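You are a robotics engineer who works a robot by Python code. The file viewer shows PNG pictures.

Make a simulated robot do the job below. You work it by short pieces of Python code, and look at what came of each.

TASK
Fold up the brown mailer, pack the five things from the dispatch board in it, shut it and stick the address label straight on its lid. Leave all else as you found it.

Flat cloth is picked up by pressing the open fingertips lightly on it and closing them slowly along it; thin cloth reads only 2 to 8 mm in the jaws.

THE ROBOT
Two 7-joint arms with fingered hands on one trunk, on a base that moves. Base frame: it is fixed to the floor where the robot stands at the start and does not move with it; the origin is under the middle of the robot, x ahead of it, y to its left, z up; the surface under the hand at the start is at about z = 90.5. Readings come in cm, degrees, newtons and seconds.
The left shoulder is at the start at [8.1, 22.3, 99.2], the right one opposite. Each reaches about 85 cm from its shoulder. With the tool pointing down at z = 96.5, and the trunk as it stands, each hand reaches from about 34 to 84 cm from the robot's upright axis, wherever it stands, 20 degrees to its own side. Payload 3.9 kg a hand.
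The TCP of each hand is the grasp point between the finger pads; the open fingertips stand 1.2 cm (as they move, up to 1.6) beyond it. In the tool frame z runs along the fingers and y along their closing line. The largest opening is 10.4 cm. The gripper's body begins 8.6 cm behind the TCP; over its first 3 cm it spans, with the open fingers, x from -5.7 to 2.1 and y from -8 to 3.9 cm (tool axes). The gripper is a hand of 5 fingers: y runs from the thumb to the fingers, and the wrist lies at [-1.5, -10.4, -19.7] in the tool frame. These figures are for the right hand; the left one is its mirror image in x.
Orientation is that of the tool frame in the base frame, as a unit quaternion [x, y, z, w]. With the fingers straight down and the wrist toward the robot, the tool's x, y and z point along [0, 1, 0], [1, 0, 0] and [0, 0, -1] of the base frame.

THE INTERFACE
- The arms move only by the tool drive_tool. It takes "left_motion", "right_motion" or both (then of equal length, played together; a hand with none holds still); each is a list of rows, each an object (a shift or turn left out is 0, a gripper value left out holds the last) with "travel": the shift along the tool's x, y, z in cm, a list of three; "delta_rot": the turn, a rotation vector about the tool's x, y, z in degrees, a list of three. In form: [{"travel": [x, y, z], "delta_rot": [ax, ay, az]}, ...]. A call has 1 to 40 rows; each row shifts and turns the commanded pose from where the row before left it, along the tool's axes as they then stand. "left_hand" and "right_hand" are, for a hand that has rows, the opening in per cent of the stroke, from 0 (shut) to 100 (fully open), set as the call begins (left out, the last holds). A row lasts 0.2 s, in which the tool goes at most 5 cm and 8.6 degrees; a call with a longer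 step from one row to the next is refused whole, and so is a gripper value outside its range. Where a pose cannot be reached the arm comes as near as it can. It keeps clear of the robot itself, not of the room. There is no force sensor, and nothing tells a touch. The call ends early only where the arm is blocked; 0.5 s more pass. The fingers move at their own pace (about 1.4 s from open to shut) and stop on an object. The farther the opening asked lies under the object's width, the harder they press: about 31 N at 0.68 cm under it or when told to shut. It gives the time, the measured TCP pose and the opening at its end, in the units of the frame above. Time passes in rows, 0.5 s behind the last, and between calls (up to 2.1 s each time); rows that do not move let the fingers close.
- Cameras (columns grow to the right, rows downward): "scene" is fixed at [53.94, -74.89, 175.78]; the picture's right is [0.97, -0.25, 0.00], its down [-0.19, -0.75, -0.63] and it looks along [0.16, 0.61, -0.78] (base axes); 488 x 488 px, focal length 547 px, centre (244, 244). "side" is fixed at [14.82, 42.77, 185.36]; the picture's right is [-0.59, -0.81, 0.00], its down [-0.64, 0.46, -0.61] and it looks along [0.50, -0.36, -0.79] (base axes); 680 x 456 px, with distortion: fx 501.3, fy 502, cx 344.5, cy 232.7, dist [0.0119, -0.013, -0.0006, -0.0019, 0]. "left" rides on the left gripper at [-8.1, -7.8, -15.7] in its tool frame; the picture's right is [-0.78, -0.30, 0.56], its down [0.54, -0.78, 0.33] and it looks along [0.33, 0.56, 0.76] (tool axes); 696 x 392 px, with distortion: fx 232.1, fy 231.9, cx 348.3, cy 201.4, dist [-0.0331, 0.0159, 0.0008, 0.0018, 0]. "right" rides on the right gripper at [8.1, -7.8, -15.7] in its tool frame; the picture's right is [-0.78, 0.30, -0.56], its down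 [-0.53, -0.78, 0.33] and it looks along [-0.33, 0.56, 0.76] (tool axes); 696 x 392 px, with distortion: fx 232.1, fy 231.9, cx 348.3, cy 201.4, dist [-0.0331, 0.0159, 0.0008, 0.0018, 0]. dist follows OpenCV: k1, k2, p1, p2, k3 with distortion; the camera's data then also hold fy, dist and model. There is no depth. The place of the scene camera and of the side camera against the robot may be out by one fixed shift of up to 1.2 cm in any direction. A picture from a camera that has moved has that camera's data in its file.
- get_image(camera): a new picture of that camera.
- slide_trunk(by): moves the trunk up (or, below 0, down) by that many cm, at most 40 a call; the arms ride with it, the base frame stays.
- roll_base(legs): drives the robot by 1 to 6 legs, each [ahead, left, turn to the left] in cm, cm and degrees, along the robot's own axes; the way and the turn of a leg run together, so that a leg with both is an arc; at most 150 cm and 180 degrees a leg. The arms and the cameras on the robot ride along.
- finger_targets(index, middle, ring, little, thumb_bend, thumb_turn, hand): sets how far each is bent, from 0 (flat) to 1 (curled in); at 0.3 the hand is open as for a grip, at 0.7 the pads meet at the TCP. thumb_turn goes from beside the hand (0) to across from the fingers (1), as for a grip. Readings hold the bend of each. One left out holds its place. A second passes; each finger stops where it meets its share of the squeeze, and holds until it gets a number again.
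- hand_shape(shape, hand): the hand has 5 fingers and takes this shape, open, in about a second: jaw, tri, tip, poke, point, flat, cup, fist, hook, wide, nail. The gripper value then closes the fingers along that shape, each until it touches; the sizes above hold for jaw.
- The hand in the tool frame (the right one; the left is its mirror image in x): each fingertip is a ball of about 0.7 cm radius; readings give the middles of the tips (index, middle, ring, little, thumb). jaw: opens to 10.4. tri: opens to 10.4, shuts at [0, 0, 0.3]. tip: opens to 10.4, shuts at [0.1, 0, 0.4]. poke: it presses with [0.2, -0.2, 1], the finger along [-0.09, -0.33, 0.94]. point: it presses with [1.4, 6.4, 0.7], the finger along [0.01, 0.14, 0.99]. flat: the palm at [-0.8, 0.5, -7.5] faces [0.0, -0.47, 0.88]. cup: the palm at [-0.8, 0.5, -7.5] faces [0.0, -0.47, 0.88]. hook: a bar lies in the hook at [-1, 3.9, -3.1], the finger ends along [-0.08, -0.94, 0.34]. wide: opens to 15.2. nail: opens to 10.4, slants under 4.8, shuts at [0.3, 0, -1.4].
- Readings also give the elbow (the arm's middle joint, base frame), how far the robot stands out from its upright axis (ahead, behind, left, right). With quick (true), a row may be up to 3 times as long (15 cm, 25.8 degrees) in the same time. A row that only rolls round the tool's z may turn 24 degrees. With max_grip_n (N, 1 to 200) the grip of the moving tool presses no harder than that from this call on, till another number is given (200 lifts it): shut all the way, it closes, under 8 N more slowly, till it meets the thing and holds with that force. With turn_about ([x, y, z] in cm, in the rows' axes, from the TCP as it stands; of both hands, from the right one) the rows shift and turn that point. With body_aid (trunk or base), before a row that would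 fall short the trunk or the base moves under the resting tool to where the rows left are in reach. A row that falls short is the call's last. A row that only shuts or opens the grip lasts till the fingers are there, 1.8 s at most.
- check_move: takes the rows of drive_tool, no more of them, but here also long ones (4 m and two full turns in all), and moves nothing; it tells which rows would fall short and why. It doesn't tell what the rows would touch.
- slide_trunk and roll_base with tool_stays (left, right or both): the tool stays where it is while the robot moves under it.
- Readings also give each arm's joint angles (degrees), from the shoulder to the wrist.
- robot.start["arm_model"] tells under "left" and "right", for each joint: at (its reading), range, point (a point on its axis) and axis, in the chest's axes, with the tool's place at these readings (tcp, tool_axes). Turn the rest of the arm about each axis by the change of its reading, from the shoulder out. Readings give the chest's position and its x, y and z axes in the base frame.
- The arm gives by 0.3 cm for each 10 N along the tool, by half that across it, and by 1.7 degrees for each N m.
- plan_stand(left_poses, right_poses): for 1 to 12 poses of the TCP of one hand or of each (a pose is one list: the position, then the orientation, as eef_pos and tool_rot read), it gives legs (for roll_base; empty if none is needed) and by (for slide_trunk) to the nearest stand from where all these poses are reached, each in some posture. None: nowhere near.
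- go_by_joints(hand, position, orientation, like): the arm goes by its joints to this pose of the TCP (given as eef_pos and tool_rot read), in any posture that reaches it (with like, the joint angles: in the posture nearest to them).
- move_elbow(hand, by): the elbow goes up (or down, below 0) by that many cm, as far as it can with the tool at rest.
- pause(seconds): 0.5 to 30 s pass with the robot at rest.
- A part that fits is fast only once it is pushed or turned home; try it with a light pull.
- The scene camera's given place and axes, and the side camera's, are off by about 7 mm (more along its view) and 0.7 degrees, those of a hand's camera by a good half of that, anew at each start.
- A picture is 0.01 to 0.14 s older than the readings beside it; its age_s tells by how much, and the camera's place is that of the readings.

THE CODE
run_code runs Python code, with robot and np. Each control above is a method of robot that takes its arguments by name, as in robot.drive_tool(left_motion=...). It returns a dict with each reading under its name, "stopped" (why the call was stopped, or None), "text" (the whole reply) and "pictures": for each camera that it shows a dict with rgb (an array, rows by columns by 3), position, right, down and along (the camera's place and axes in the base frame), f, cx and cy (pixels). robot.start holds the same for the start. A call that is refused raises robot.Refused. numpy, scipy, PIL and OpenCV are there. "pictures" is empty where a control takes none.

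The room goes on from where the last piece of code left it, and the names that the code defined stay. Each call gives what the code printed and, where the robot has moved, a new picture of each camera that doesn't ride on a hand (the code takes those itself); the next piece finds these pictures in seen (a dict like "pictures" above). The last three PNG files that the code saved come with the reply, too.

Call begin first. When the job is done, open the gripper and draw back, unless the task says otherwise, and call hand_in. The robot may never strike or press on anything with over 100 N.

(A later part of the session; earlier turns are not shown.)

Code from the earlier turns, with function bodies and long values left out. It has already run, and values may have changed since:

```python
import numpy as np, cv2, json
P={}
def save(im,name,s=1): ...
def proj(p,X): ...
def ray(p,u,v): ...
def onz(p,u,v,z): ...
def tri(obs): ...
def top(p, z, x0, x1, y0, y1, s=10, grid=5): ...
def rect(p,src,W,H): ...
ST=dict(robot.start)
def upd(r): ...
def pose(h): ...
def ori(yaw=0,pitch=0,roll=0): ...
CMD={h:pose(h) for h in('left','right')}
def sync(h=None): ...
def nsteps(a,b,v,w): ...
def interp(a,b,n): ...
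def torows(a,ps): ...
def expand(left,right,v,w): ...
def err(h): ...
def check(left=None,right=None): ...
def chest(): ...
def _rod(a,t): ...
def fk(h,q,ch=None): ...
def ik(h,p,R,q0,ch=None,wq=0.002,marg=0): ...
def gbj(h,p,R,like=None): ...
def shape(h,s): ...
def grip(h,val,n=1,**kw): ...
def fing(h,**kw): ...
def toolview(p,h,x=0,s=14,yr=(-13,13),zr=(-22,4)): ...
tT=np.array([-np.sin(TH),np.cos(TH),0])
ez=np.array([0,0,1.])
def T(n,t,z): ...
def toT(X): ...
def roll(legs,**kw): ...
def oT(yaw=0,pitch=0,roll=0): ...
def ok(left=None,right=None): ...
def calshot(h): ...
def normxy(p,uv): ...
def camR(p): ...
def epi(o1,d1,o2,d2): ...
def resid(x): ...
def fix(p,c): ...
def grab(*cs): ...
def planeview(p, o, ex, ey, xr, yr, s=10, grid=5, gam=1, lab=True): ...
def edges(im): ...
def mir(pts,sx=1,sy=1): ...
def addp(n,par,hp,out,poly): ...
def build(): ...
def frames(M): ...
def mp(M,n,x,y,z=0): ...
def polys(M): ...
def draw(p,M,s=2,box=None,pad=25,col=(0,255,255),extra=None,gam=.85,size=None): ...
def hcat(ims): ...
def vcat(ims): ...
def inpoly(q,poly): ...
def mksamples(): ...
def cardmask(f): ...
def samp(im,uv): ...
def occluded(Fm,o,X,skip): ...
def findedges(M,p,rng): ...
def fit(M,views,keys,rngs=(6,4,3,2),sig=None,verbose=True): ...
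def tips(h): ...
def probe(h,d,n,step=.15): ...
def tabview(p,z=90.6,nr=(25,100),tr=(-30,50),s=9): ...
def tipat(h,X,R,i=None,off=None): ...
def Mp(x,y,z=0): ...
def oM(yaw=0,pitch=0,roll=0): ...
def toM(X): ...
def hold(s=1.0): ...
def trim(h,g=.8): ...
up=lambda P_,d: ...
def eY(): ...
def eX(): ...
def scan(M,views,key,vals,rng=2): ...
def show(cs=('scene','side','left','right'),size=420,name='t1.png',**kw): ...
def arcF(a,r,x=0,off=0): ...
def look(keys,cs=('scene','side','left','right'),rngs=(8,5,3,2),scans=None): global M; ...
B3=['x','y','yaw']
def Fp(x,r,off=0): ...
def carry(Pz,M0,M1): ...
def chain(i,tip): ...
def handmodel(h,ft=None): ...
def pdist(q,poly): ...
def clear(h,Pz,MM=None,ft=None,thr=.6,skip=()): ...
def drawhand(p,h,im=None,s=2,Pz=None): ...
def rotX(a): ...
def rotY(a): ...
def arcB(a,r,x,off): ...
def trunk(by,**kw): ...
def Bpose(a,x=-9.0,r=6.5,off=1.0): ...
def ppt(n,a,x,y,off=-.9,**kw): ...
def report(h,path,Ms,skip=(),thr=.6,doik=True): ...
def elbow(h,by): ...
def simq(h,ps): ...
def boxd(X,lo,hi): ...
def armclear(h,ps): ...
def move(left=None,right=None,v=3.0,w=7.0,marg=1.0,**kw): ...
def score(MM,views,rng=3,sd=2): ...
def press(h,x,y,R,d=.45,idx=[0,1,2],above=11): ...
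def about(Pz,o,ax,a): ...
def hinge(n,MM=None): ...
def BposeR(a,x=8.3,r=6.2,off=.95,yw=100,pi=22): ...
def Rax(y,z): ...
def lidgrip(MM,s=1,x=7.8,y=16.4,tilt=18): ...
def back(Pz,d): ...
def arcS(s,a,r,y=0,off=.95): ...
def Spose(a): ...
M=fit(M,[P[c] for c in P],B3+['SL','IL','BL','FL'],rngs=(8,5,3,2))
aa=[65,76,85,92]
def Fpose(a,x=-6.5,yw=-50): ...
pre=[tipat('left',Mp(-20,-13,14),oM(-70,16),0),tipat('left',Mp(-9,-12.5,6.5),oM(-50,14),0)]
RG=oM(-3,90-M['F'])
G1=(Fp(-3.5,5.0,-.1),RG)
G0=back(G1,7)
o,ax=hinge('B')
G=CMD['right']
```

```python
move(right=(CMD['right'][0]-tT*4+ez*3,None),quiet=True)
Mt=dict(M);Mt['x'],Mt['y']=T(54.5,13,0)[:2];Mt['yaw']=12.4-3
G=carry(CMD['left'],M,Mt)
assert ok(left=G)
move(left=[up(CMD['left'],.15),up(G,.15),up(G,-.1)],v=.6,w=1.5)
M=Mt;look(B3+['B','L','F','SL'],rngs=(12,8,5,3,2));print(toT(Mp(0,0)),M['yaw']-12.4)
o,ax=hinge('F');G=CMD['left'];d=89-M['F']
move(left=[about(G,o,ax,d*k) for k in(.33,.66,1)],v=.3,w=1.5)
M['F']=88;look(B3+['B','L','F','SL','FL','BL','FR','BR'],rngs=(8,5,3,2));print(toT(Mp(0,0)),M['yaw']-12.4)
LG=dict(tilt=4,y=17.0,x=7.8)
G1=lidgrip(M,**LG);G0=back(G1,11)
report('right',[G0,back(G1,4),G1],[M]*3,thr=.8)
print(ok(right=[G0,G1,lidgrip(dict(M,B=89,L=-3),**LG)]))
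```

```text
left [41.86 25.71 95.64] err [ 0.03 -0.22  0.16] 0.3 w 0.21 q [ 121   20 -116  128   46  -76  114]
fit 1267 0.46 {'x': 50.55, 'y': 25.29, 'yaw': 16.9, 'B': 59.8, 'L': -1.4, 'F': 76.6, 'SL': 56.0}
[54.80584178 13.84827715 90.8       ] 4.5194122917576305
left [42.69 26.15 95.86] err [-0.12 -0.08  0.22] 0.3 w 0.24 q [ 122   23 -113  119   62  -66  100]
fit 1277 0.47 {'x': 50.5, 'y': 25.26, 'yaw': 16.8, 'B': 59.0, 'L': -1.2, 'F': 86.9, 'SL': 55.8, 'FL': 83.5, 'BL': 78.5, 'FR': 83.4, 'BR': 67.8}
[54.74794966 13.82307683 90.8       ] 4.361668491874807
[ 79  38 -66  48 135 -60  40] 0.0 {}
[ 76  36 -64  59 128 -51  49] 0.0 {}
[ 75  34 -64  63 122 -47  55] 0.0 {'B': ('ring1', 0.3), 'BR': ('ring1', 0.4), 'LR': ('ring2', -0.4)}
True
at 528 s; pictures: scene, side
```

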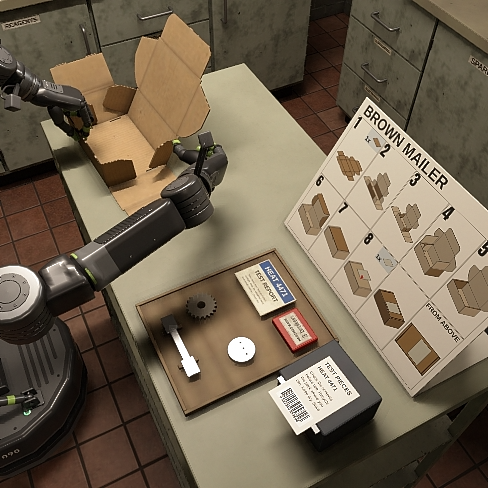

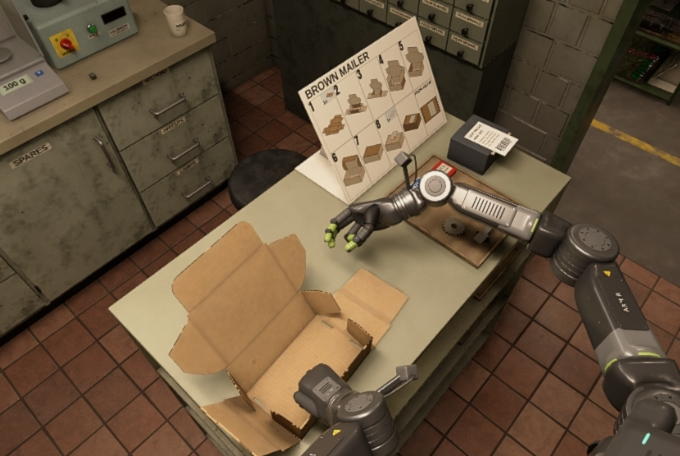

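```python
LG=dict(tilt=2,y=16.8,x=7.8)
G1=lidgrip(M,**LG);G0=back(G1,11)
move(right=G0);trim('right');move(right=back(G1,3),v=1.5,quiet=True);trim('right',.5)
move(right=G1,v=1)
grip('right',0,2,max_grip_n=31)
move(left=up(CMD['left'],-.25),quiet=True)
move(right=[lidgrip(dict(M,B=b,L=l),**LG) for b,l in((66,-2),(73,-2),(81,-3),(89,-3))],v=.5,w=2)
M['B']=88;look(B3+['B','L','F','SL','FL','BL'],rngs=(8,5,3,2));print(toM(tips('right'))[[0,1,4]].round(2))
move(right=up(CMD['right'],-.45),v=.3)
grip('left',45,3)
move(left=back(CMD['left'],9),v=1.5)
look(B3+['B','L','F','SL','FL','BL'],rngs=(5,3,2));print(toM(tips('right'))[[0,1,4]].round(2),toT(ST['right_elbow']))
```

```text
right [67.72 10.28 99.53] err [-0.01 -0.54 -0.  ] 0.2 w 4.23 q [ 78  41 -69  51 141 -56  38]
right [64.36 21.33 98.94] err [-0.    0.05 -0.27] 0.6 w 4.23 q [ 79  36 -75  64 135 -40  50]
right [ 59.9   19.95 100.74] err [0.15 0.05 0.05] 0.1 w 0.0 q [ 61  42 -56  81 135 -28  22]
fit 1049 0.47 {'x': 50.59, 'y': 25.32, 'yaw': 16.5, 'B': 86.7, 'L': 1.7, 'F': 86.3, 'SL': 55.2, 'FL': 84.7, 'BL': 84.2}
[[ 7.44  7.96 10.96]
 [ 7.41  7.83  9.09]
 [ 7.49  6.88 10.06]]
right [ 59.98  19.97 100.39] err [0.23 0.07 0.15] 0.2 w 0.0 q [ 60  42 -55  81 135 -28  21]
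left [ 42.02  26.37 104.48] err [-0.14 -0.17  0.12] 0.3 w 4.64 q [ 131   25 -106  117   77  -70   90]
fit 1174 0.47 {'x': 50.17, 'y': 25.28, 'yaw': 16.1, 'B': 85.1, 'L': -0.1, 'F': 82.5, 'SL': 55.1, 'FL': 83.8, 'BL': 84.4}
[[ 7.3   8.43 10.51]
 [ 7.28  8.31  8.82]
 [ 7.37  7.36  9.78]] [ 27.10003405 -27.95137661  99.        ]
at 543 s; pictures: scene, side
```

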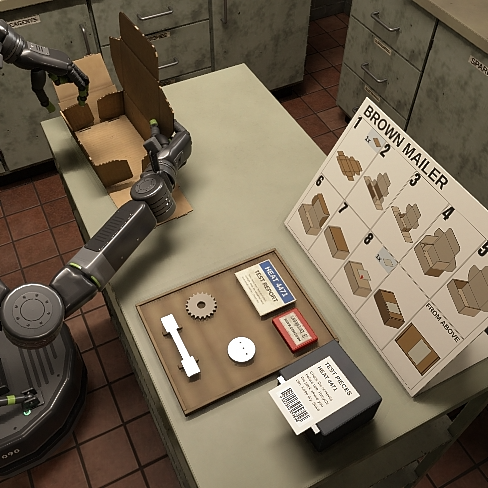

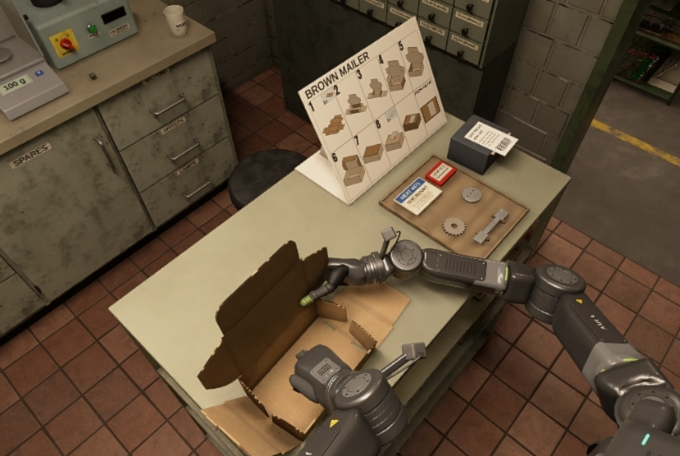

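```python
move(left=(Mp(-24,-8,24),oM(-65,20)))
shape('left','jaw');grip('left',100,2,max_grip_n=10);hold(.7);print(ST['left_fingertips'])
def jawft(h,g):
    w=10.4*g/100;y=w/2+.7
    f=np.array([[.61,y,.35],[-1.08,y+.05,.4],[-2.75,y+.1,0],[-4.3,y,-1.2-.7*g/100],[0,-y,.25]])
    return f*[-1,1,1] if h=='left' else f
def rollpose(s,S,phi,d,pitch,g,y=-.5,off=.9):
    k='L' if s<0 else 'R';h='left' if s<0 else 'right'
    MM=dict(M,**{'S'+k:S,'P'+k:phi/2,'I'+k:phi/2});R=oM(90*s,pitch)
    f=jawft(h,g);X=mp(MM,'I'+k,s*(18.7+d),y,-off)
    return (X-R.apply([0,f[0,1],.38]),R),MM,f
WP=[(47,0,5.5,35,100),(56,0,5.5,35,100),(70,0,5.5,35,100),(82,5,5.5,35,100),(90,15,5.5,33,100),(90,35,5.5,28,95),(90,55,5.3,23,85),(90,75,5.1,18,72),(90,95,5,15,58),(90,115,5,14,52),(90,135,5,12,44),(90,150,5,10,33),(90,165,5,8,20),(90,180,5,5,7)]
q=ST['left_joint angles']
for w_ in WP:
    Pz,MM,f=rollpose(-1,*w_);MM['SL']=max(MM['SL'],55);MM.update(FL=90,BL=90);q,e=ik('left',*Pz,q)
    print(w_[:2],np.round(q).astype(int),round(e,1),toM(Pz[0]+Pz[1].apply(f[[1,4]]))[:,[0,2]].round(1).tolist(),clear('left',Pz,MM,f,thr=.5))
```

```text
left [ 35.58  45.89 114.58] err [-0.26 -0.23 -0.22] 0.4 w 4.64 q [122  73 -90 108 129 -60 -25]
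[[-0.5, 5.79, 0.33], [1.08, 5.81, 0.39], [2.8, 5.96, 0.02], [4.3, 5.69, -1.88], [0.01, -5.92, 0.17]]
(47, 0) [ 77  59 -71  74 151 -74 -84] 0.0 [[-20.5, 9.3], [-30.3, 2.6]] {}
(56, 0) [ 74  57 -63  76 146 -74 -78] 0.0 [[-18.9, 10.7], [-28.7, 4.0]] {'IL': ('mid2', -0.5)}
(70, 0) [ 72  54 -58  79 141 -72 -72] 0.0 [[-16.1, 12.4], [-25.9, 5.7]] {'IL': ('mid2', -0.1)}
(82, 5) [ 71  51 -54  82 136 -70 -66] 0.0 [[-12.9, 13.4], [-22.7, 6.7]] {'IL': ('mid2', -0.0)}
(90, 15) [ 71  47 -52  83 131 -68 -61] 0.0 [[-10.0, 13.6], [-20.0, 7.2]] {'IL': ('mid2', -0.0)}
(90, 35) [ 74  44 -53  84 124 -69 -55] 0.0 [[-8.0, 13.0], [-18.1, 7.8]] {'IL': ('mid2', -0.0)}
(90, 55) [ 76  41 -55  85 118 -70 -50] 0.0 [[-6.5, 11.7], [-16.1, 7.8]] {'IL': ('mid2', 0.0)}
(90, 75) [ 78  39 -58  85 114 -71 -46] 0.0 [[-5.6, 10.1], [-14.1, 7.4]] {'IL': ('mid2', 0.0)}
(90, 95) [ 79  37 -60  85 110 -71 -45] 0.0 [[-5.1, 8.3], [-12.4, 6.5]] {'IL': ('mid2', 0.0)}
(90, 115) [ 77  36 -60  85 109 -70 -45] 0.0 [[-5.2, 6.4], [-11.9, 4.9]] {'SL': ('thumb2', 0.4), 'IL': ('mid2', 0.1)}
(90, 135) [ 77  36 -61  85 107 -70 -45] 0.0 [[-5.9, 4.7], [-11.8, 3.6]] {'SL': ('thumb2', 0.3), 'IL': ('idx2', 0.1)}
(90, 150) [ 77  36 -62  85 106 -71 -45] 0.0 [[-6.8, 3.7], [-11.6, 3.0]] {'FL': ('thumb2', 0.3), 'SL': ('thumb2', 0.1), 'IL': ('idx2', 0.1)}
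(90, 165) [ 77  36 -63  85 105 -71 -44] 0.0 [[-7.9, 2.9], [-11.4, 2.5]] {'FL': ('thumb2', 0.1), 'SL': ('thumb2', -0.2), 'IL': ('idx2', 0.0)}
(90, 180) [ 79  36 -64  85 103 -73 -43] 0.0 [[-9.1, 2.4], [-11.3, 2.3]] {'FL': ('thumb2', 0.0), 'BL': ('lit2', 0.5), 'SL': ('thumb2', -0.2), 'PL': ('lit1', 0.0), 'IL': ('lit2', -0.1)}
at 548 s; pictures: scene, side
```

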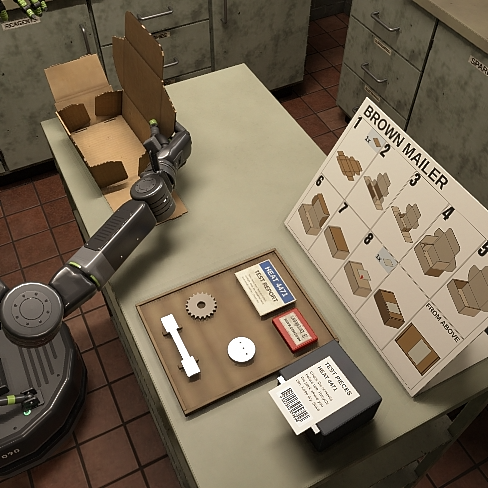

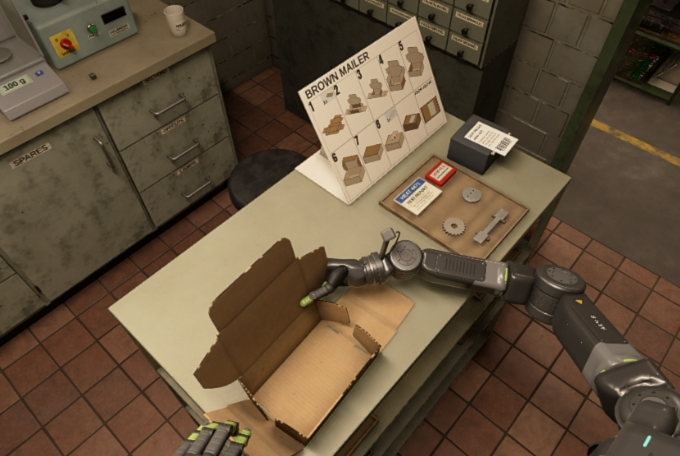

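```python
look(B3+['B','L','F','SL','FL','BL'],rngs=(5,3,2))
P0=rollpose(-1,*WP[0])[0]
pre=[(P0[0]-eX()*4+ez*7,P0[1]),(P0[0]-eX()*3,P0[1])]
assert ok(left=pre+[rollpose(-1,*w_)[0] for w_ in WP])
move(left=pre[0],quiet=True);move(left=pre[1],quiet=True);trim('left')
move(right=(CMD['right'][0]-ez*.2-eY()*.35,None),v=.3,quiet=True)
def doroll(s,ws,v=.5):
    global M
    h='left' if s<0 else 'right'
    for w_ in ws:
        Pz,MM,f=rollpose(s,*w_);move(**{h:Pz,h[0]+'h':w_[4]},v=v,w=2.5,quiet=True)
    M=MM;print(h,err(h),ST[h+'_width'],toM(tips(h))[[0,1,2,4]].round(1).tolist())
doroll(-1,WP[:5])
M.update(FL=90,BL=90)
look(B3+['B','L','F','SL','IL','FL','BL'],rngs=(8,5,3,2))
doroll(-1,WP[5:7])
look(B3+['B','L','F','SL','IL','FL','BL'],rngs=(8,5,3,2))
show()
```

```text
fit 1358 0.3 {'x': 49.18, 'y': 25.18, 'yaw': 15.9, 'B': 79.2, 'L': 0.8, 'F': 82.2, 'SL': 56.3, 'FL': 81.1, 'BL': 80.0}
left (array([-0.14, -0.21, -0.08]), 0.6) 9.75 [[-10.0, -1.2, 13.5], [-10.0, 0.4, 13.4], [-10.1, 2.1, 13.8], [-19.9, -0.7, 7.2]]
fit 1081 0.48 {'x': 48.62, 'y': 24.85, 'yaw': 16.6, 'B': 79.0, 'L': 0.6, 'F': 81.8, 'SL': 87.5, 'IL': 13.2, 'FL': 91.6, 'BL': 92.0}
left (array([ 0.01, -0.06, -0.02]), 0.5) 9.11 [[-7.1, -1.1, 11.2], [-6.6, 0.6, 11.6], [-6.7, 2.3, 12.1], [-15.8, -0.5, 7.7]]
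fit 1171 0.49 {'x': 48.27, 'y': 24.21, 'yaw': 19.3, 'B': 77.6, 'L': -1.0, 'F': 81.6, 'SL': 88.9, 'IL': 28.5, 'FL': 78.9, 'BL': 79.4}
at 570 s; pictures: scene, side, t1.png
```

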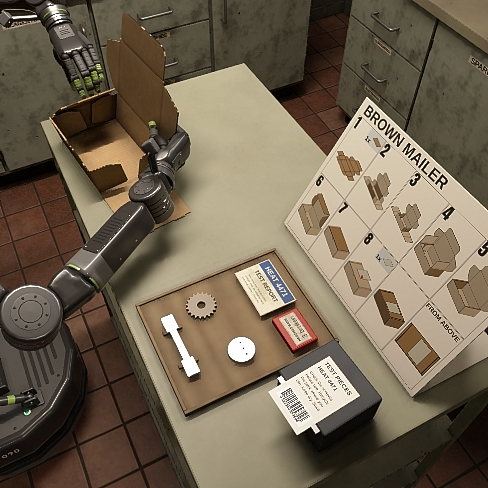

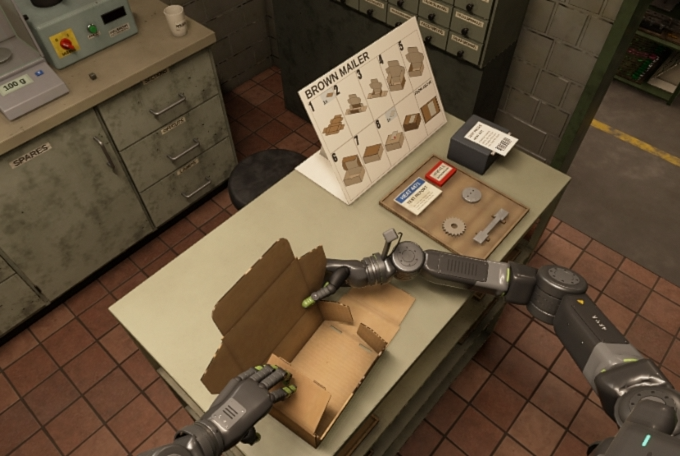

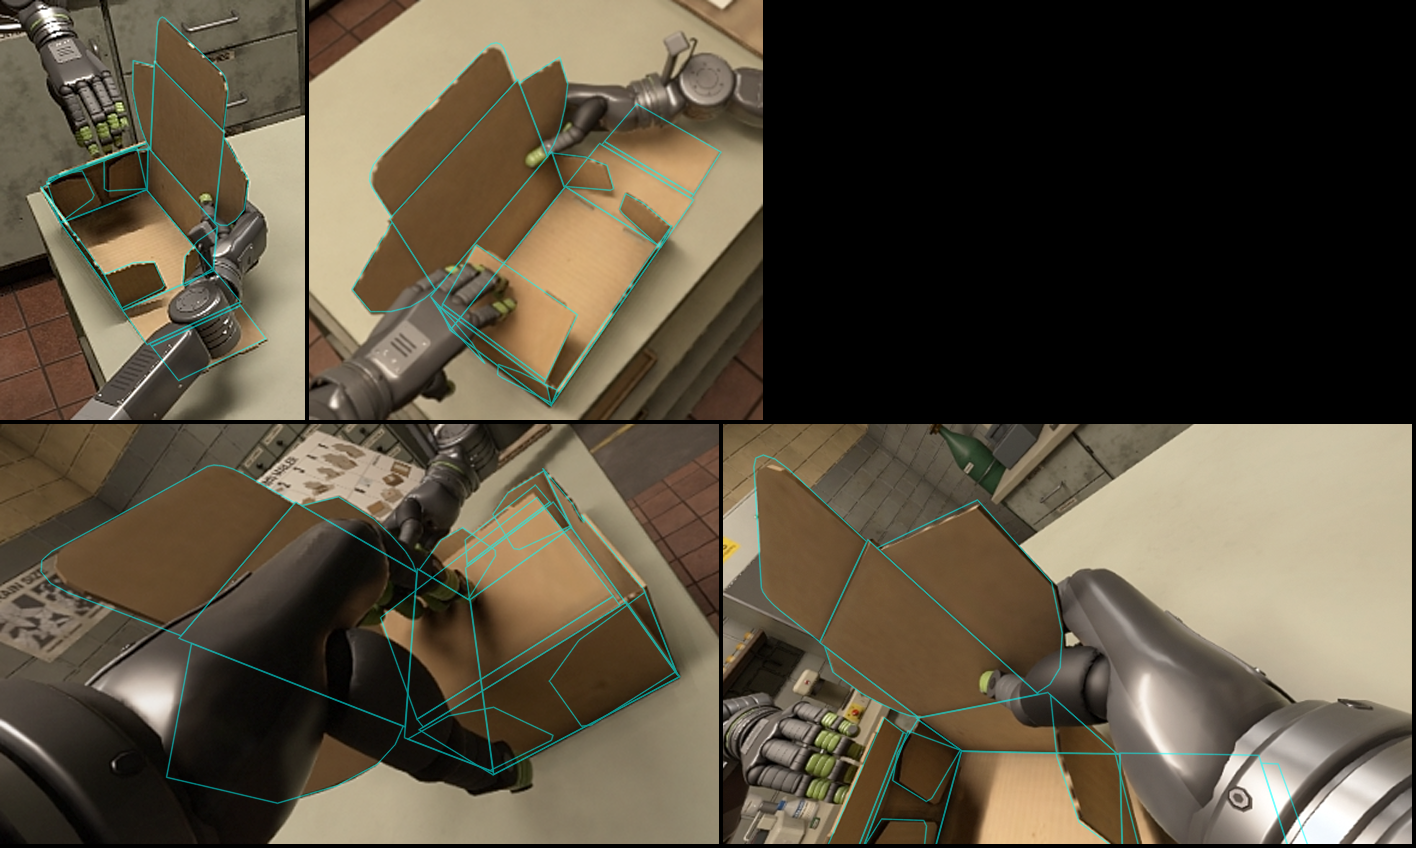

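```python
print(toM(tips('right'))[[0,1,4]].round(2))
move(right=(CMD['right'][0]-ez*.3,None),v=.3,quiet=True)
move(right=(CMD['right'][0]-eY()*1.5,None),v=.4)
M['B']=85;look(B3+['B','L','F','SL','IL'],rngs=(8,5,3,2))
doroll(-1,WP[7:9])
look(B3+['B','L','F','SL','IL'],rngs=(8,5,3,2))
print(toM(tips('right'))[[0,1,4]].round(2))
show()
```

```text
[[ 7.42  9.84 10.05]
 [ 7.51  9.56  8.58]
 [ 7.45  8.61  9.51]]
right [ 58.32  19.46 100.31] err [0.32 0.16 0.57] 0.4 w 0.0 q [ 59  44 -56  86 137 -26  20]
fit 1086 0.5 {'x': 48.17, 'y': 24.16, 'yaw': 19.6, 'B': 84.8, 'L': -1.6, 'F': 81.8, 'SL': 88.7, 'IL': 28.7}
left (array([-0.04, -0.06,  0.23]), 0.4) 5.77 [[-5.3, -1.2, 8.5], [-5.2, 0.6, 8.4], [-5.2, 2.2, 8.9], [-12.2, -0.5, 6.7]]
fit 1054 0.49 {'x': 48.18, 'y': 24.14, 'yaw': 19.5, 'B': 85.2, 'L': -1.5, 'F': 82.3, 'SL': 88.9, 'IL': 48.5}
[[ 7.59  8.61 10.37]
 [ 7.75  8.38  8.66]
 [ 7.61  7.35  9.58]]
at 575 s; pictures: scene, side, t1.png
```

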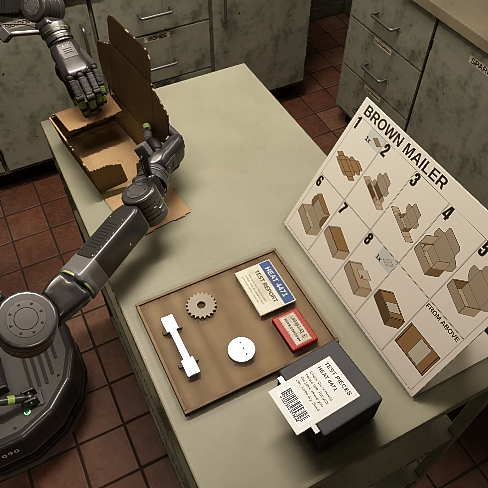

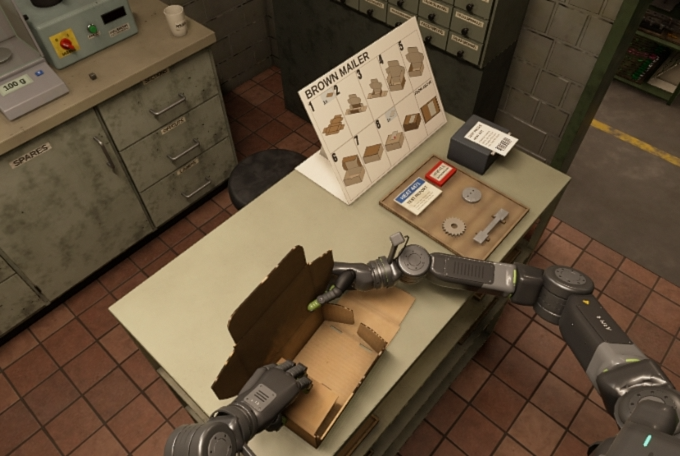

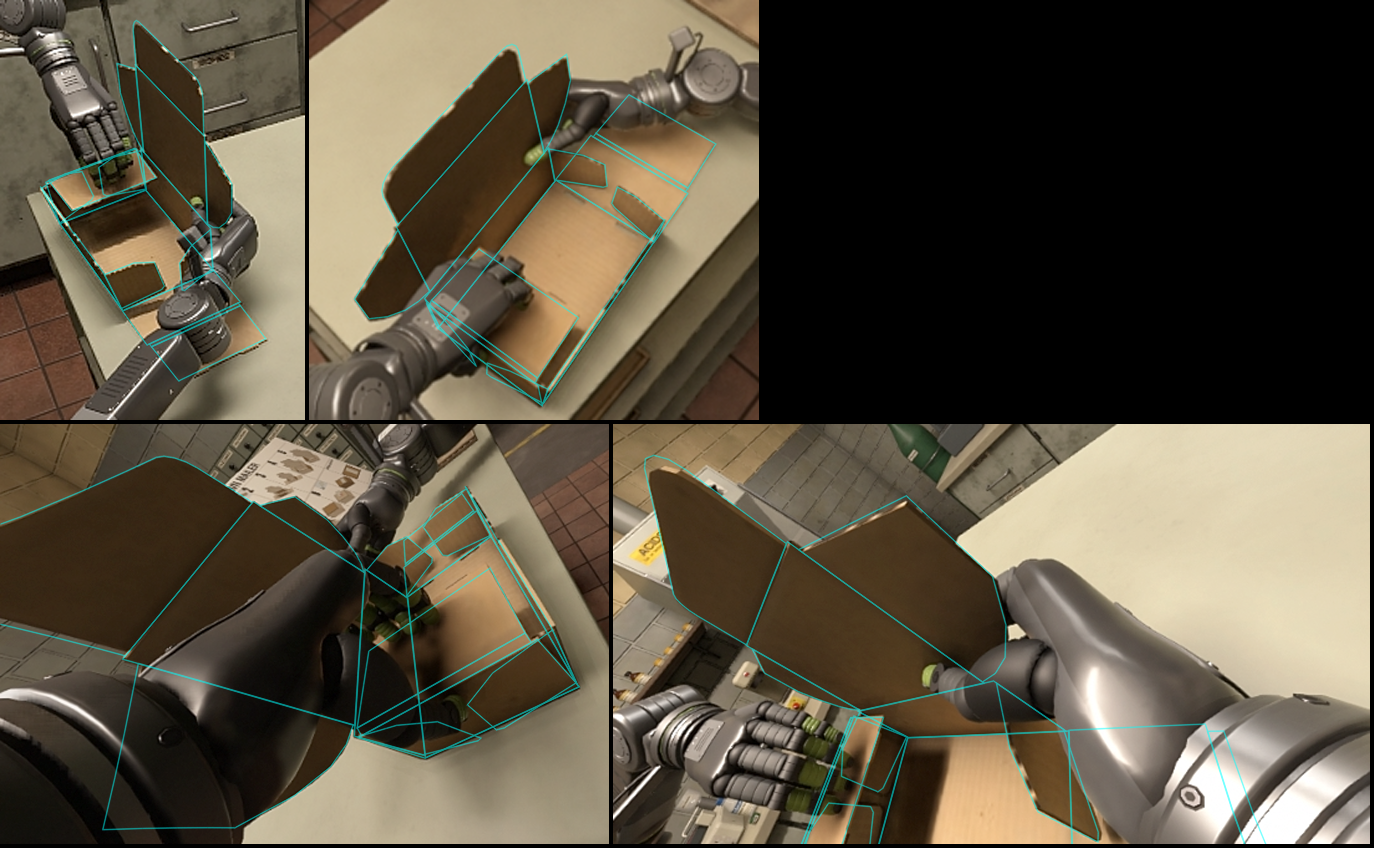

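```python
move(right=(CMD['right'][0]-eY()*.3,None),v=.3,quiet=True)
doroll(-1,WP[9:12],v=.4)
look(B3+['B','L','F','SL','IL'],rngs=(8,5,3,2))
def crop(c,X,w=90,s=4,col=None,gam=.7,h=None):
    p=P[c];u=proj(p,np.array(X));H,W=p['rgb'].shape[:2];h=h or w
    x0=int(np.clip(u[0]-w/2,0,W-w));y0=int(np.clip(u[1]-h/2,0,H-h))
    return draw(p,M,s,box=(x0,y0,x0+w,y0+h),col=col,gam=gam)
save(hcat([crop('scene',Mp(-8,0,3),90,5.5),crop('right',Mp(-8,0,3),125,4),crop('left',Mp(-9,-3,4),250,2)]),'t1.png')
```

```text
left (array([-0.03, -0.05,  0.27]), 0.1) 3.46 [[-7.0, -1.1, 3.9], [-6.8, 0.6, 4.0], [-7.0, 2.2, 4.3], [-11.5, -0.5, 3.3]]
fit 978 0.49 {'x': 48.1, 'y': 24.18, 'yaw': 19.5, 'B': 87.5, 'L': -2.7, 'F': 82.2, 'SL': 89.9, 'IL': 70.8}
at 580 s; pictures: scene, side, t1.png
```

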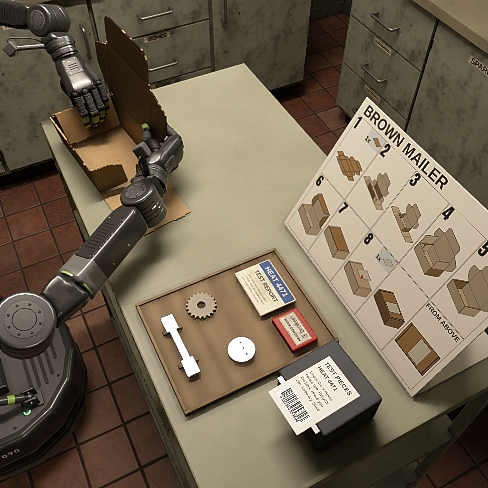

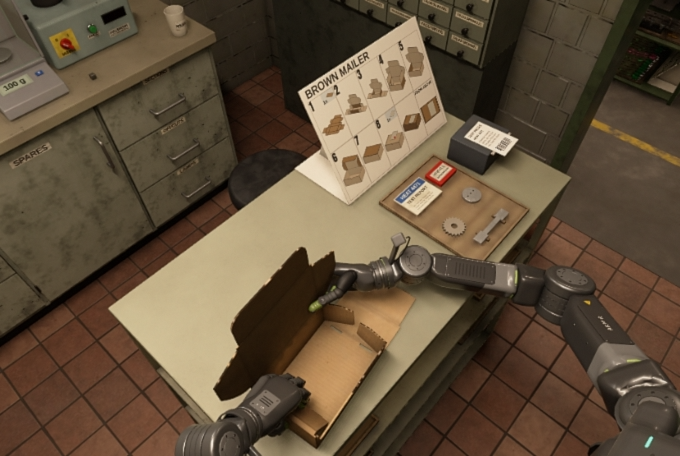

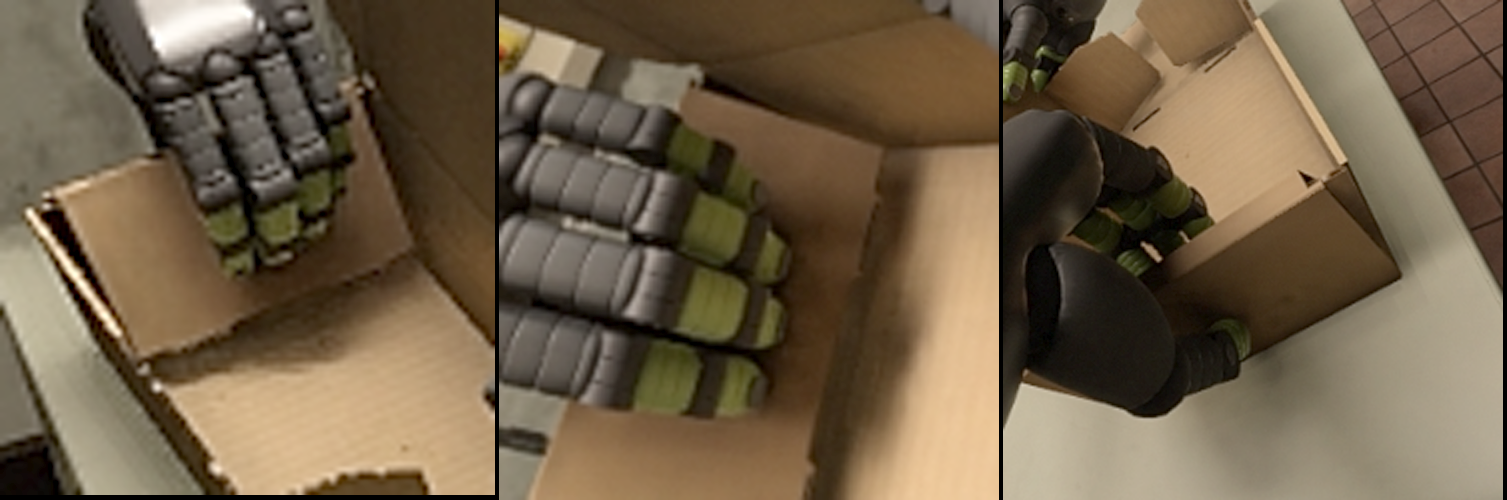

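```python
doroll(-1,[WP[12],(90,173,5,6,13)],v=.3)
grab('scene','side','left','right')
a=[crop('scene',Mp(-8,0,3),90,4.5),crop('right',Mp(-9,0,2),110,3.7)]
doroll(-1,[(90,180,5,4,6)],v=.3);grip('left',5,3);print(ST['left_width'],toM(tips('left'))[[0,1,2,4]].round(1).tolist())
look(B3+['B','L','F','SL','IL'],rngs=(5,3,2))
save(vcat([hcat(a),hcat([crop('scene',Mp(-8,0,3),90,4.5),crop('right',Mp(-9,0,2),110,3.7),crop('left',Mp(-9,-3,4),200,2)])]),'t1.png')
```

```text
left (array([ 0.02, -0.14,  0.5 ]), 0.2) 2.52 [[-8.0, -1.2, 3.1], [-8.0, 0.7, 3.3], [-8.0, 2.3, 3.7], [-11.5, -0.5, 3.0]]
left (array([ 0.12, -0.25,  0.57]), 0.6) 2.47 [[-8.1, -1.1, 3.0], [-8.0, 0.7, 3.2], [-8.1, 2.3, 3.6], [-11.5, -0.4, 3.0]]
2.48 [[-8.1, -1.1, 3.0], [-8.1, 0.7, 3.2], [-8.1, 2.3, 3.5], [-11.5, -0.5, 3.0]]
fit 927 0.49 {'x': 48.14, 'y': 24.14, 'yaw': 19.6, 'B': 88.3, 'L': -3.9, 'F': 82.7, 'SL': 88.5, 'IL': 82.1}
at 583 s; pictures: scene, side, t1.png
```

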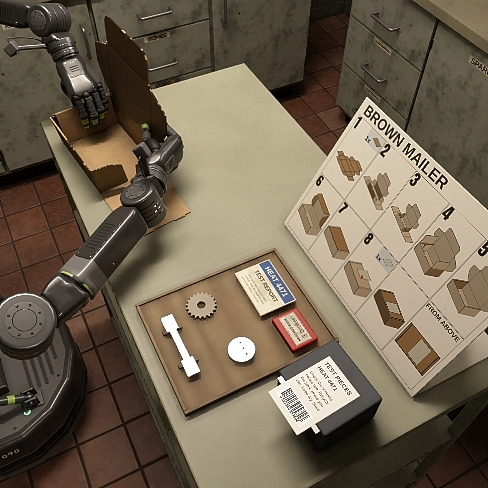

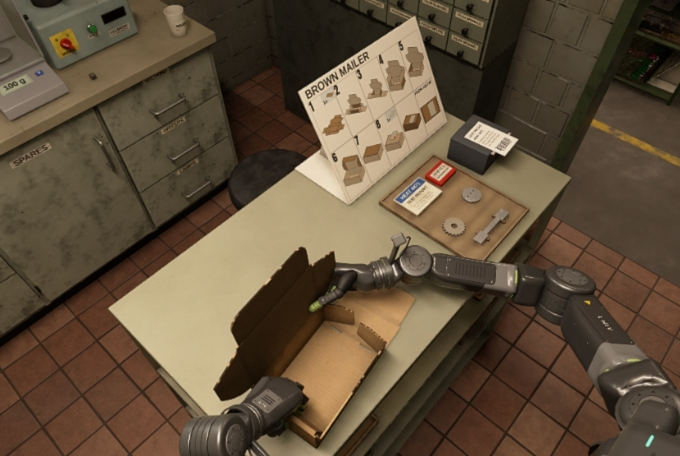

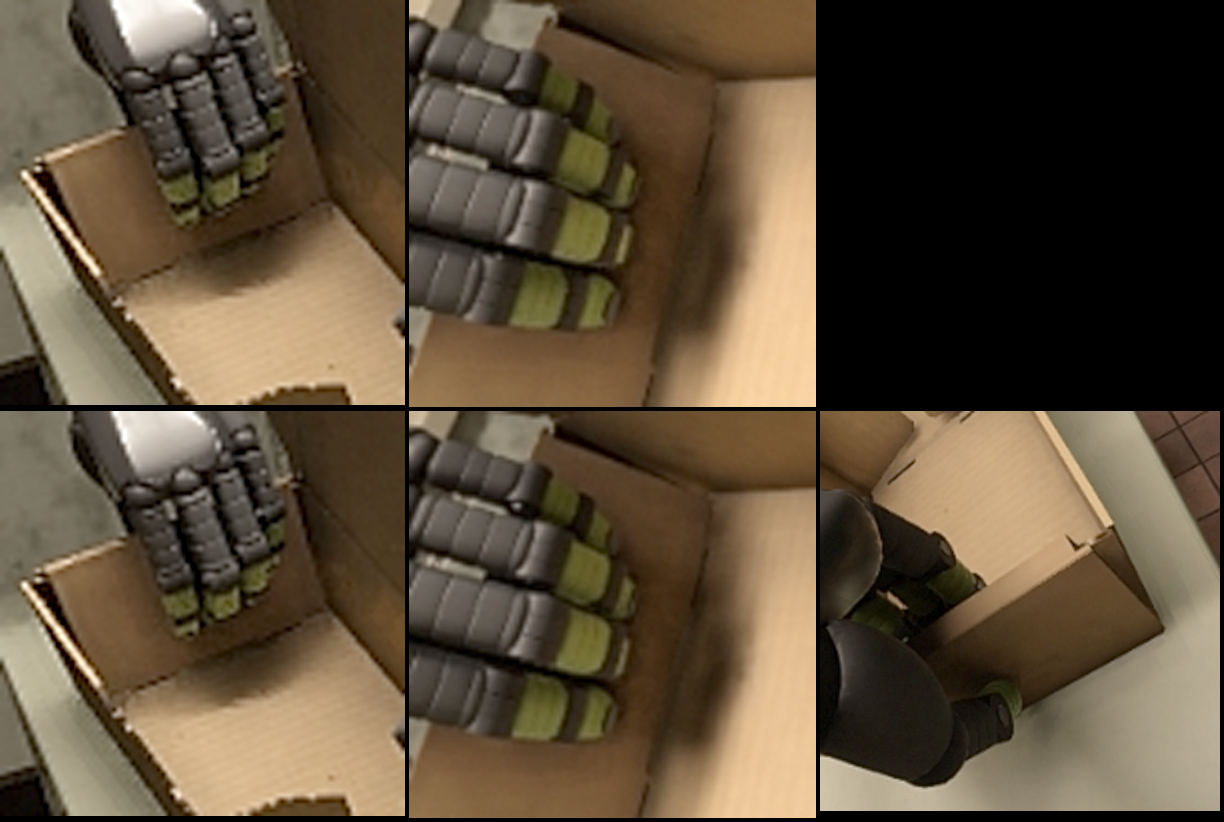

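```python
for dz in(.45,.3,.25):
    move(left=up(CMD['left'],dz),v=.3,lh=5,max_grip_n=14,quiet=True)
    print(err('left'),ST['left_width'],toM(tips('left'))[[0,1,2,4]].round(1).tolist())
look(B3+['B','L','F','SL','IL'],rngs=(5,3,2))
save(hcat([crop('scene',Mp(-8,0,3),90,4.5),crop('right',Mp(-9,0,2),110,3.7),crop('left',Mp(-9,-3,4),200,2)]),'t1.png')
```

```text
(array([ 0.01, -0.13,  0.21]), 0.4) 2.11 [[-8.5, -1.1, 3.1], [-8.3, 0.6, 3.1], [-8.4, 2.2, 3.6], [-11.5, -0.5, 3.1]]
(array([-0.1 , -0.1 , -0.11]), 0.4) 2.1 [[-8.5, -1.2, 3.1], [-8.4, 0.5, 3.1], [-8.6, 2.1, 3.6], [-11.6, -0.6, 3.1]]
(array([-0.1 , -0.28, -0.21]), 0.5) 1.98 [[-8.4, -1.3, 3.2], [-8.3, 0.4, 3.3], [-8.4, 2.1, 3.7], [-11.4, -0.7, 3.2]]
fit 941 0.48 {'x': 48.03, 'y': 24.04, 'yaw': 19.9, 'B': 87.3, 'L': -3.3, 'F': 83.1, 'SL': 88.8, 'IL': 82.9}
at 586 s; pictures: scene, side, t1.png
```

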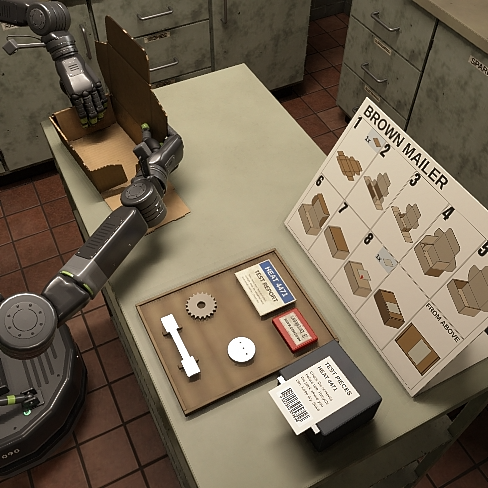

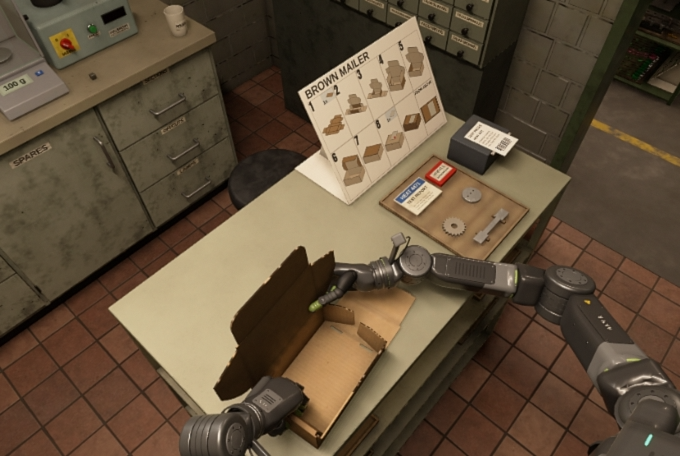

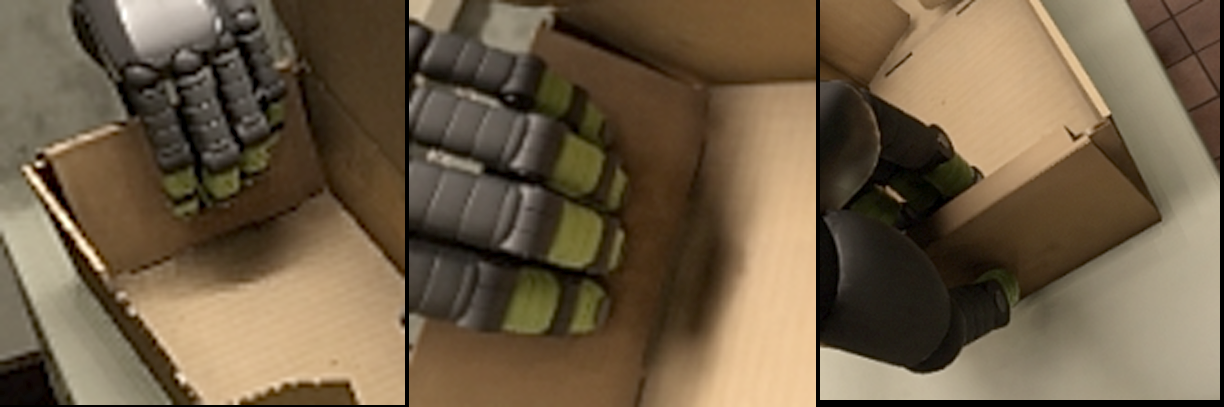

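```python
print(ST['left_bend'],ST['left_fingertips'])
MM=fit(M,[P[c] for c in P],['SL','PL','IL','z','ry'],rngs=(3,2))
print(toM(mp(MM,'IL',-25.8,0)).round(2),toM(mp(MM,'IL',-18.7,0)).round(2))
def avg(c,n=4):
    ps=[grab(c)[0] for _ in range(n)];p=dict(ps[0]);p['rgb']=np.mean([x['rgb'] for x in ps],0).astype(np.uint8);P[c]=p;return p
avg('right');avg('left');avg('scene')
save(vcat([hcat([crop('right',Mp(-9,1,2),110,6,gam=.6),crop('right',Mp(-9,1,2),110,6,col=(0,255,255),gam=.6)]),hcat([crop('left',Mp(-10,-6,6),110,6,gam=.6),crop('scene',Mp(-9,0,3),66,10,gam=.6)])]),'t1.png')
```

```text
[0.63, 0.62, 0.63, 0.66, 0.63, 1.0] [[-0.55, 1.67, 0.41], [1.12, 1.73, 0.36], [2.78, 1.63, -0.12], [4.3, 1.45, -1.22], [0.02, -1.36, 0.2]]
fit 940 0.48 {'SL': 88.9, 'PL': 88.4, 'IL': 84.1, 'z': 90.71, 'ry': 0.1}
[-9.18 -0.    0.34] [-10.22  -0.     7.36]
at 586 s; pictures: t1.png
```

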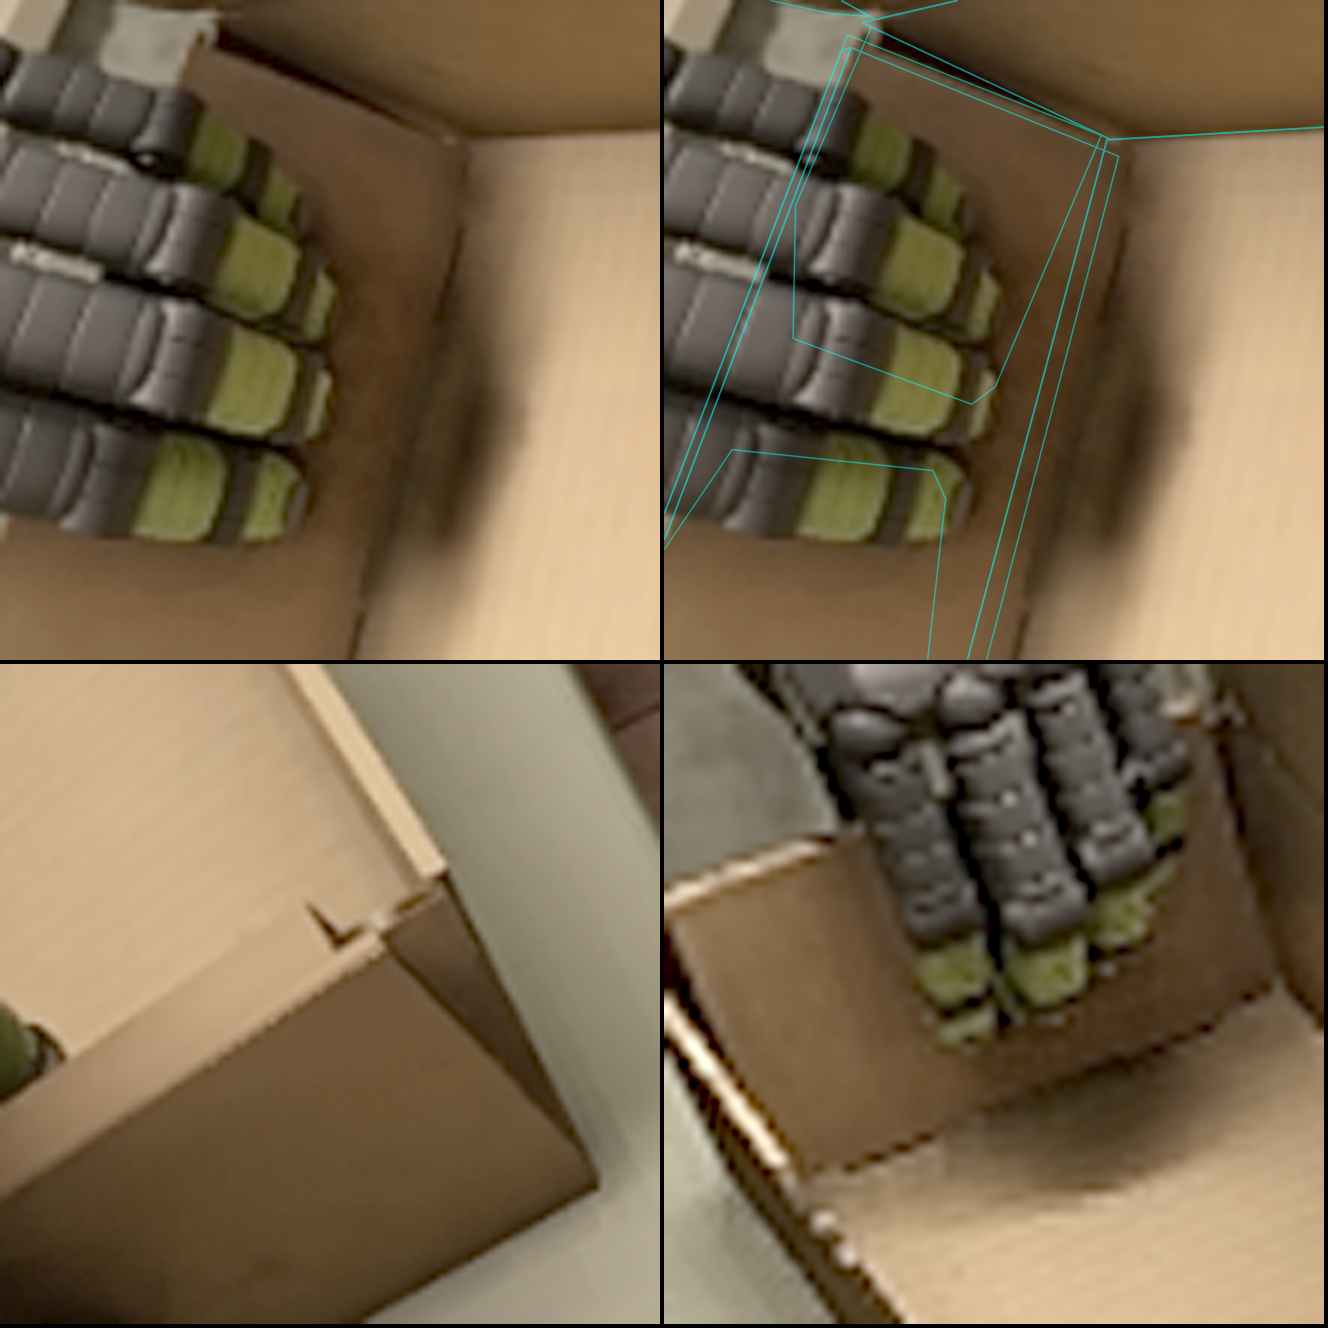

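```python
for F_ in(22,40):
    grip('left',0,4,max_grip_n=F_)
    print(F_,err('left'),ST['left_width'],toM(tips('left'))[[0,1,2,4]].round(1).tolist())
look(B3+['B','L','F','SL','IL'],rngs=(5,3,2))
save(hcat([crop('scene',Mp(-8,0,3),90,4.5),crop('right',Mp(-9,0,2),110,3.7),crop('left',Mp(-9,-3,4),200,2)]),'t1.png')
```

```text
22 (array([ 0.01, -0.07, -0.01]), 0.5) 1.62 [[-8.8, -1.0, 3.5], [-8.6, 0.7, 3.4], [-8.8, 2.3, 3.9], [-11.6, -0.4, 3.4]]
40 (array([ 0.01, -0.02, -0.03]), 0.5) 1.47 [[-8.9, -1.2, 3.5], [-8.9, 0.7, 3.4], [-8.9, 2.3, 3.8], [-11.5, -0.4, 3.5]]
fit 918 0.48 {'x': 48.08, 'y': 24.01, 'yaw': 20.1, 'B': 87.7, 'L': -4.1, 'F': 83.8, 'SL': 86.5, 'IL': 78.4}
at 588 s; pictures: scene, side, t1.png
```

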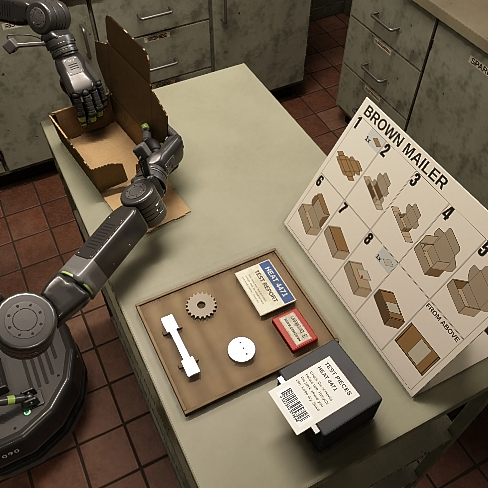

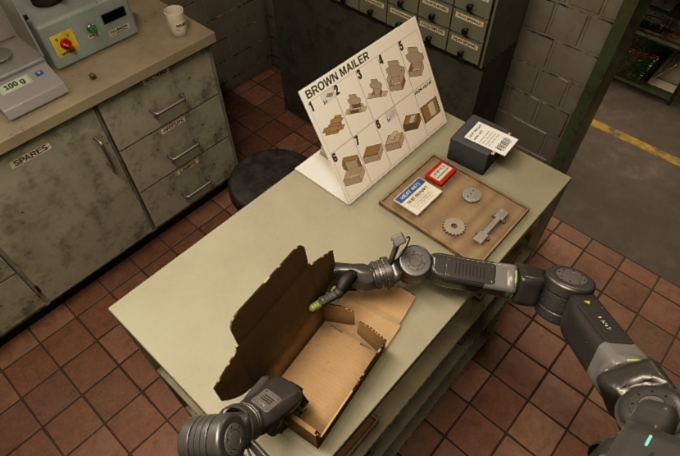

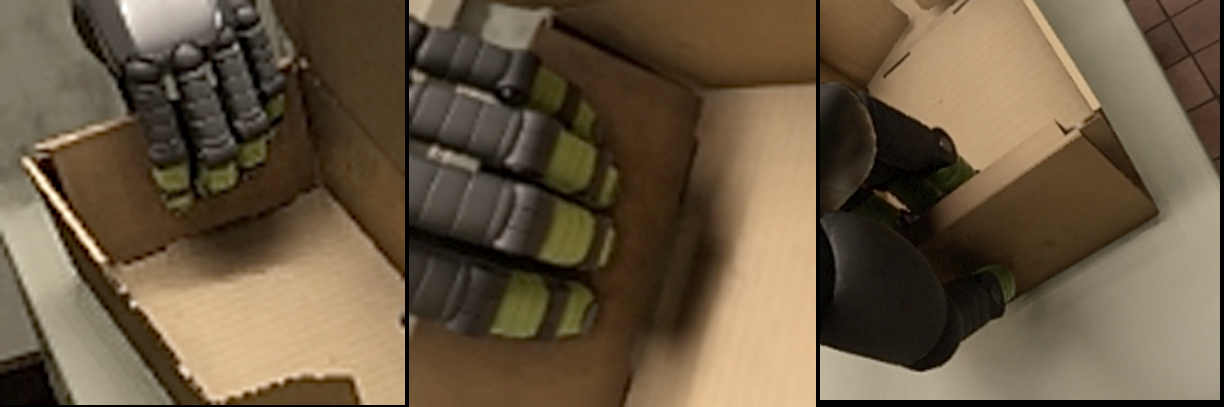

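```python
th=tips('left')[4]
G=CMD['left'];ims=[]
for a in(6,12,18):
    Pz=about(G,th,eY(),-a);move(left=(Pz[0]+eX()*.008*a,Pz[1]),v=.3,w=1.5,lh=0,max_grip_n=25,quiet=True)
    print(a,err('left'),ST['left_width'],toM(tips('left'))[[0,1,2,4]].round(1).tolist())
    grab('scene','right');ims.append(vcat([crop('scene',Mp(-8,0,3),80,5),crop('right',Mp(-9,0,2),100,4)]))
look(B3+['B','L','F','SL','IL'],rngs=(5,3,2))
save(hcat(ims),'t1.png')
```

```text
6 (array([-0.04,  0.01,  0.02]), 0.9) 1.34 [[-9.0, -1.0, 3.7], [-8.9, 0.8, 3.8], [-8.9, 2.3, 4.3], [-11.4, -0.4, 3.5]]
12 (array([-0.11,  0.02,  0.03]), 0.9) 1.38 [[-9.0, -1.1, 4.0], [-8.9, 0.7, 4.0], [-9.0, 2.2, 4.5], [-11.5, -0.5, 3.5]]
18 (array([-0.22,  0.05, -0.05]), 0.9) 1.36 [[-9.1, -1.2, 4.1], [-9.0, 0.6, 4.1], [-9.2, 2.2, 4.6], [-11.5, -0.6, 3.4]]
fit 941 0.51 {'x': 47.97, 'y': 23.89, 'yaw': 20.8, 'B': 87.6, 'L': -4.5, 'F': 86.9, 'SL': 85.0, 'IL': 77.4}
at 591 s; pictures: scene, side, t1.png
```

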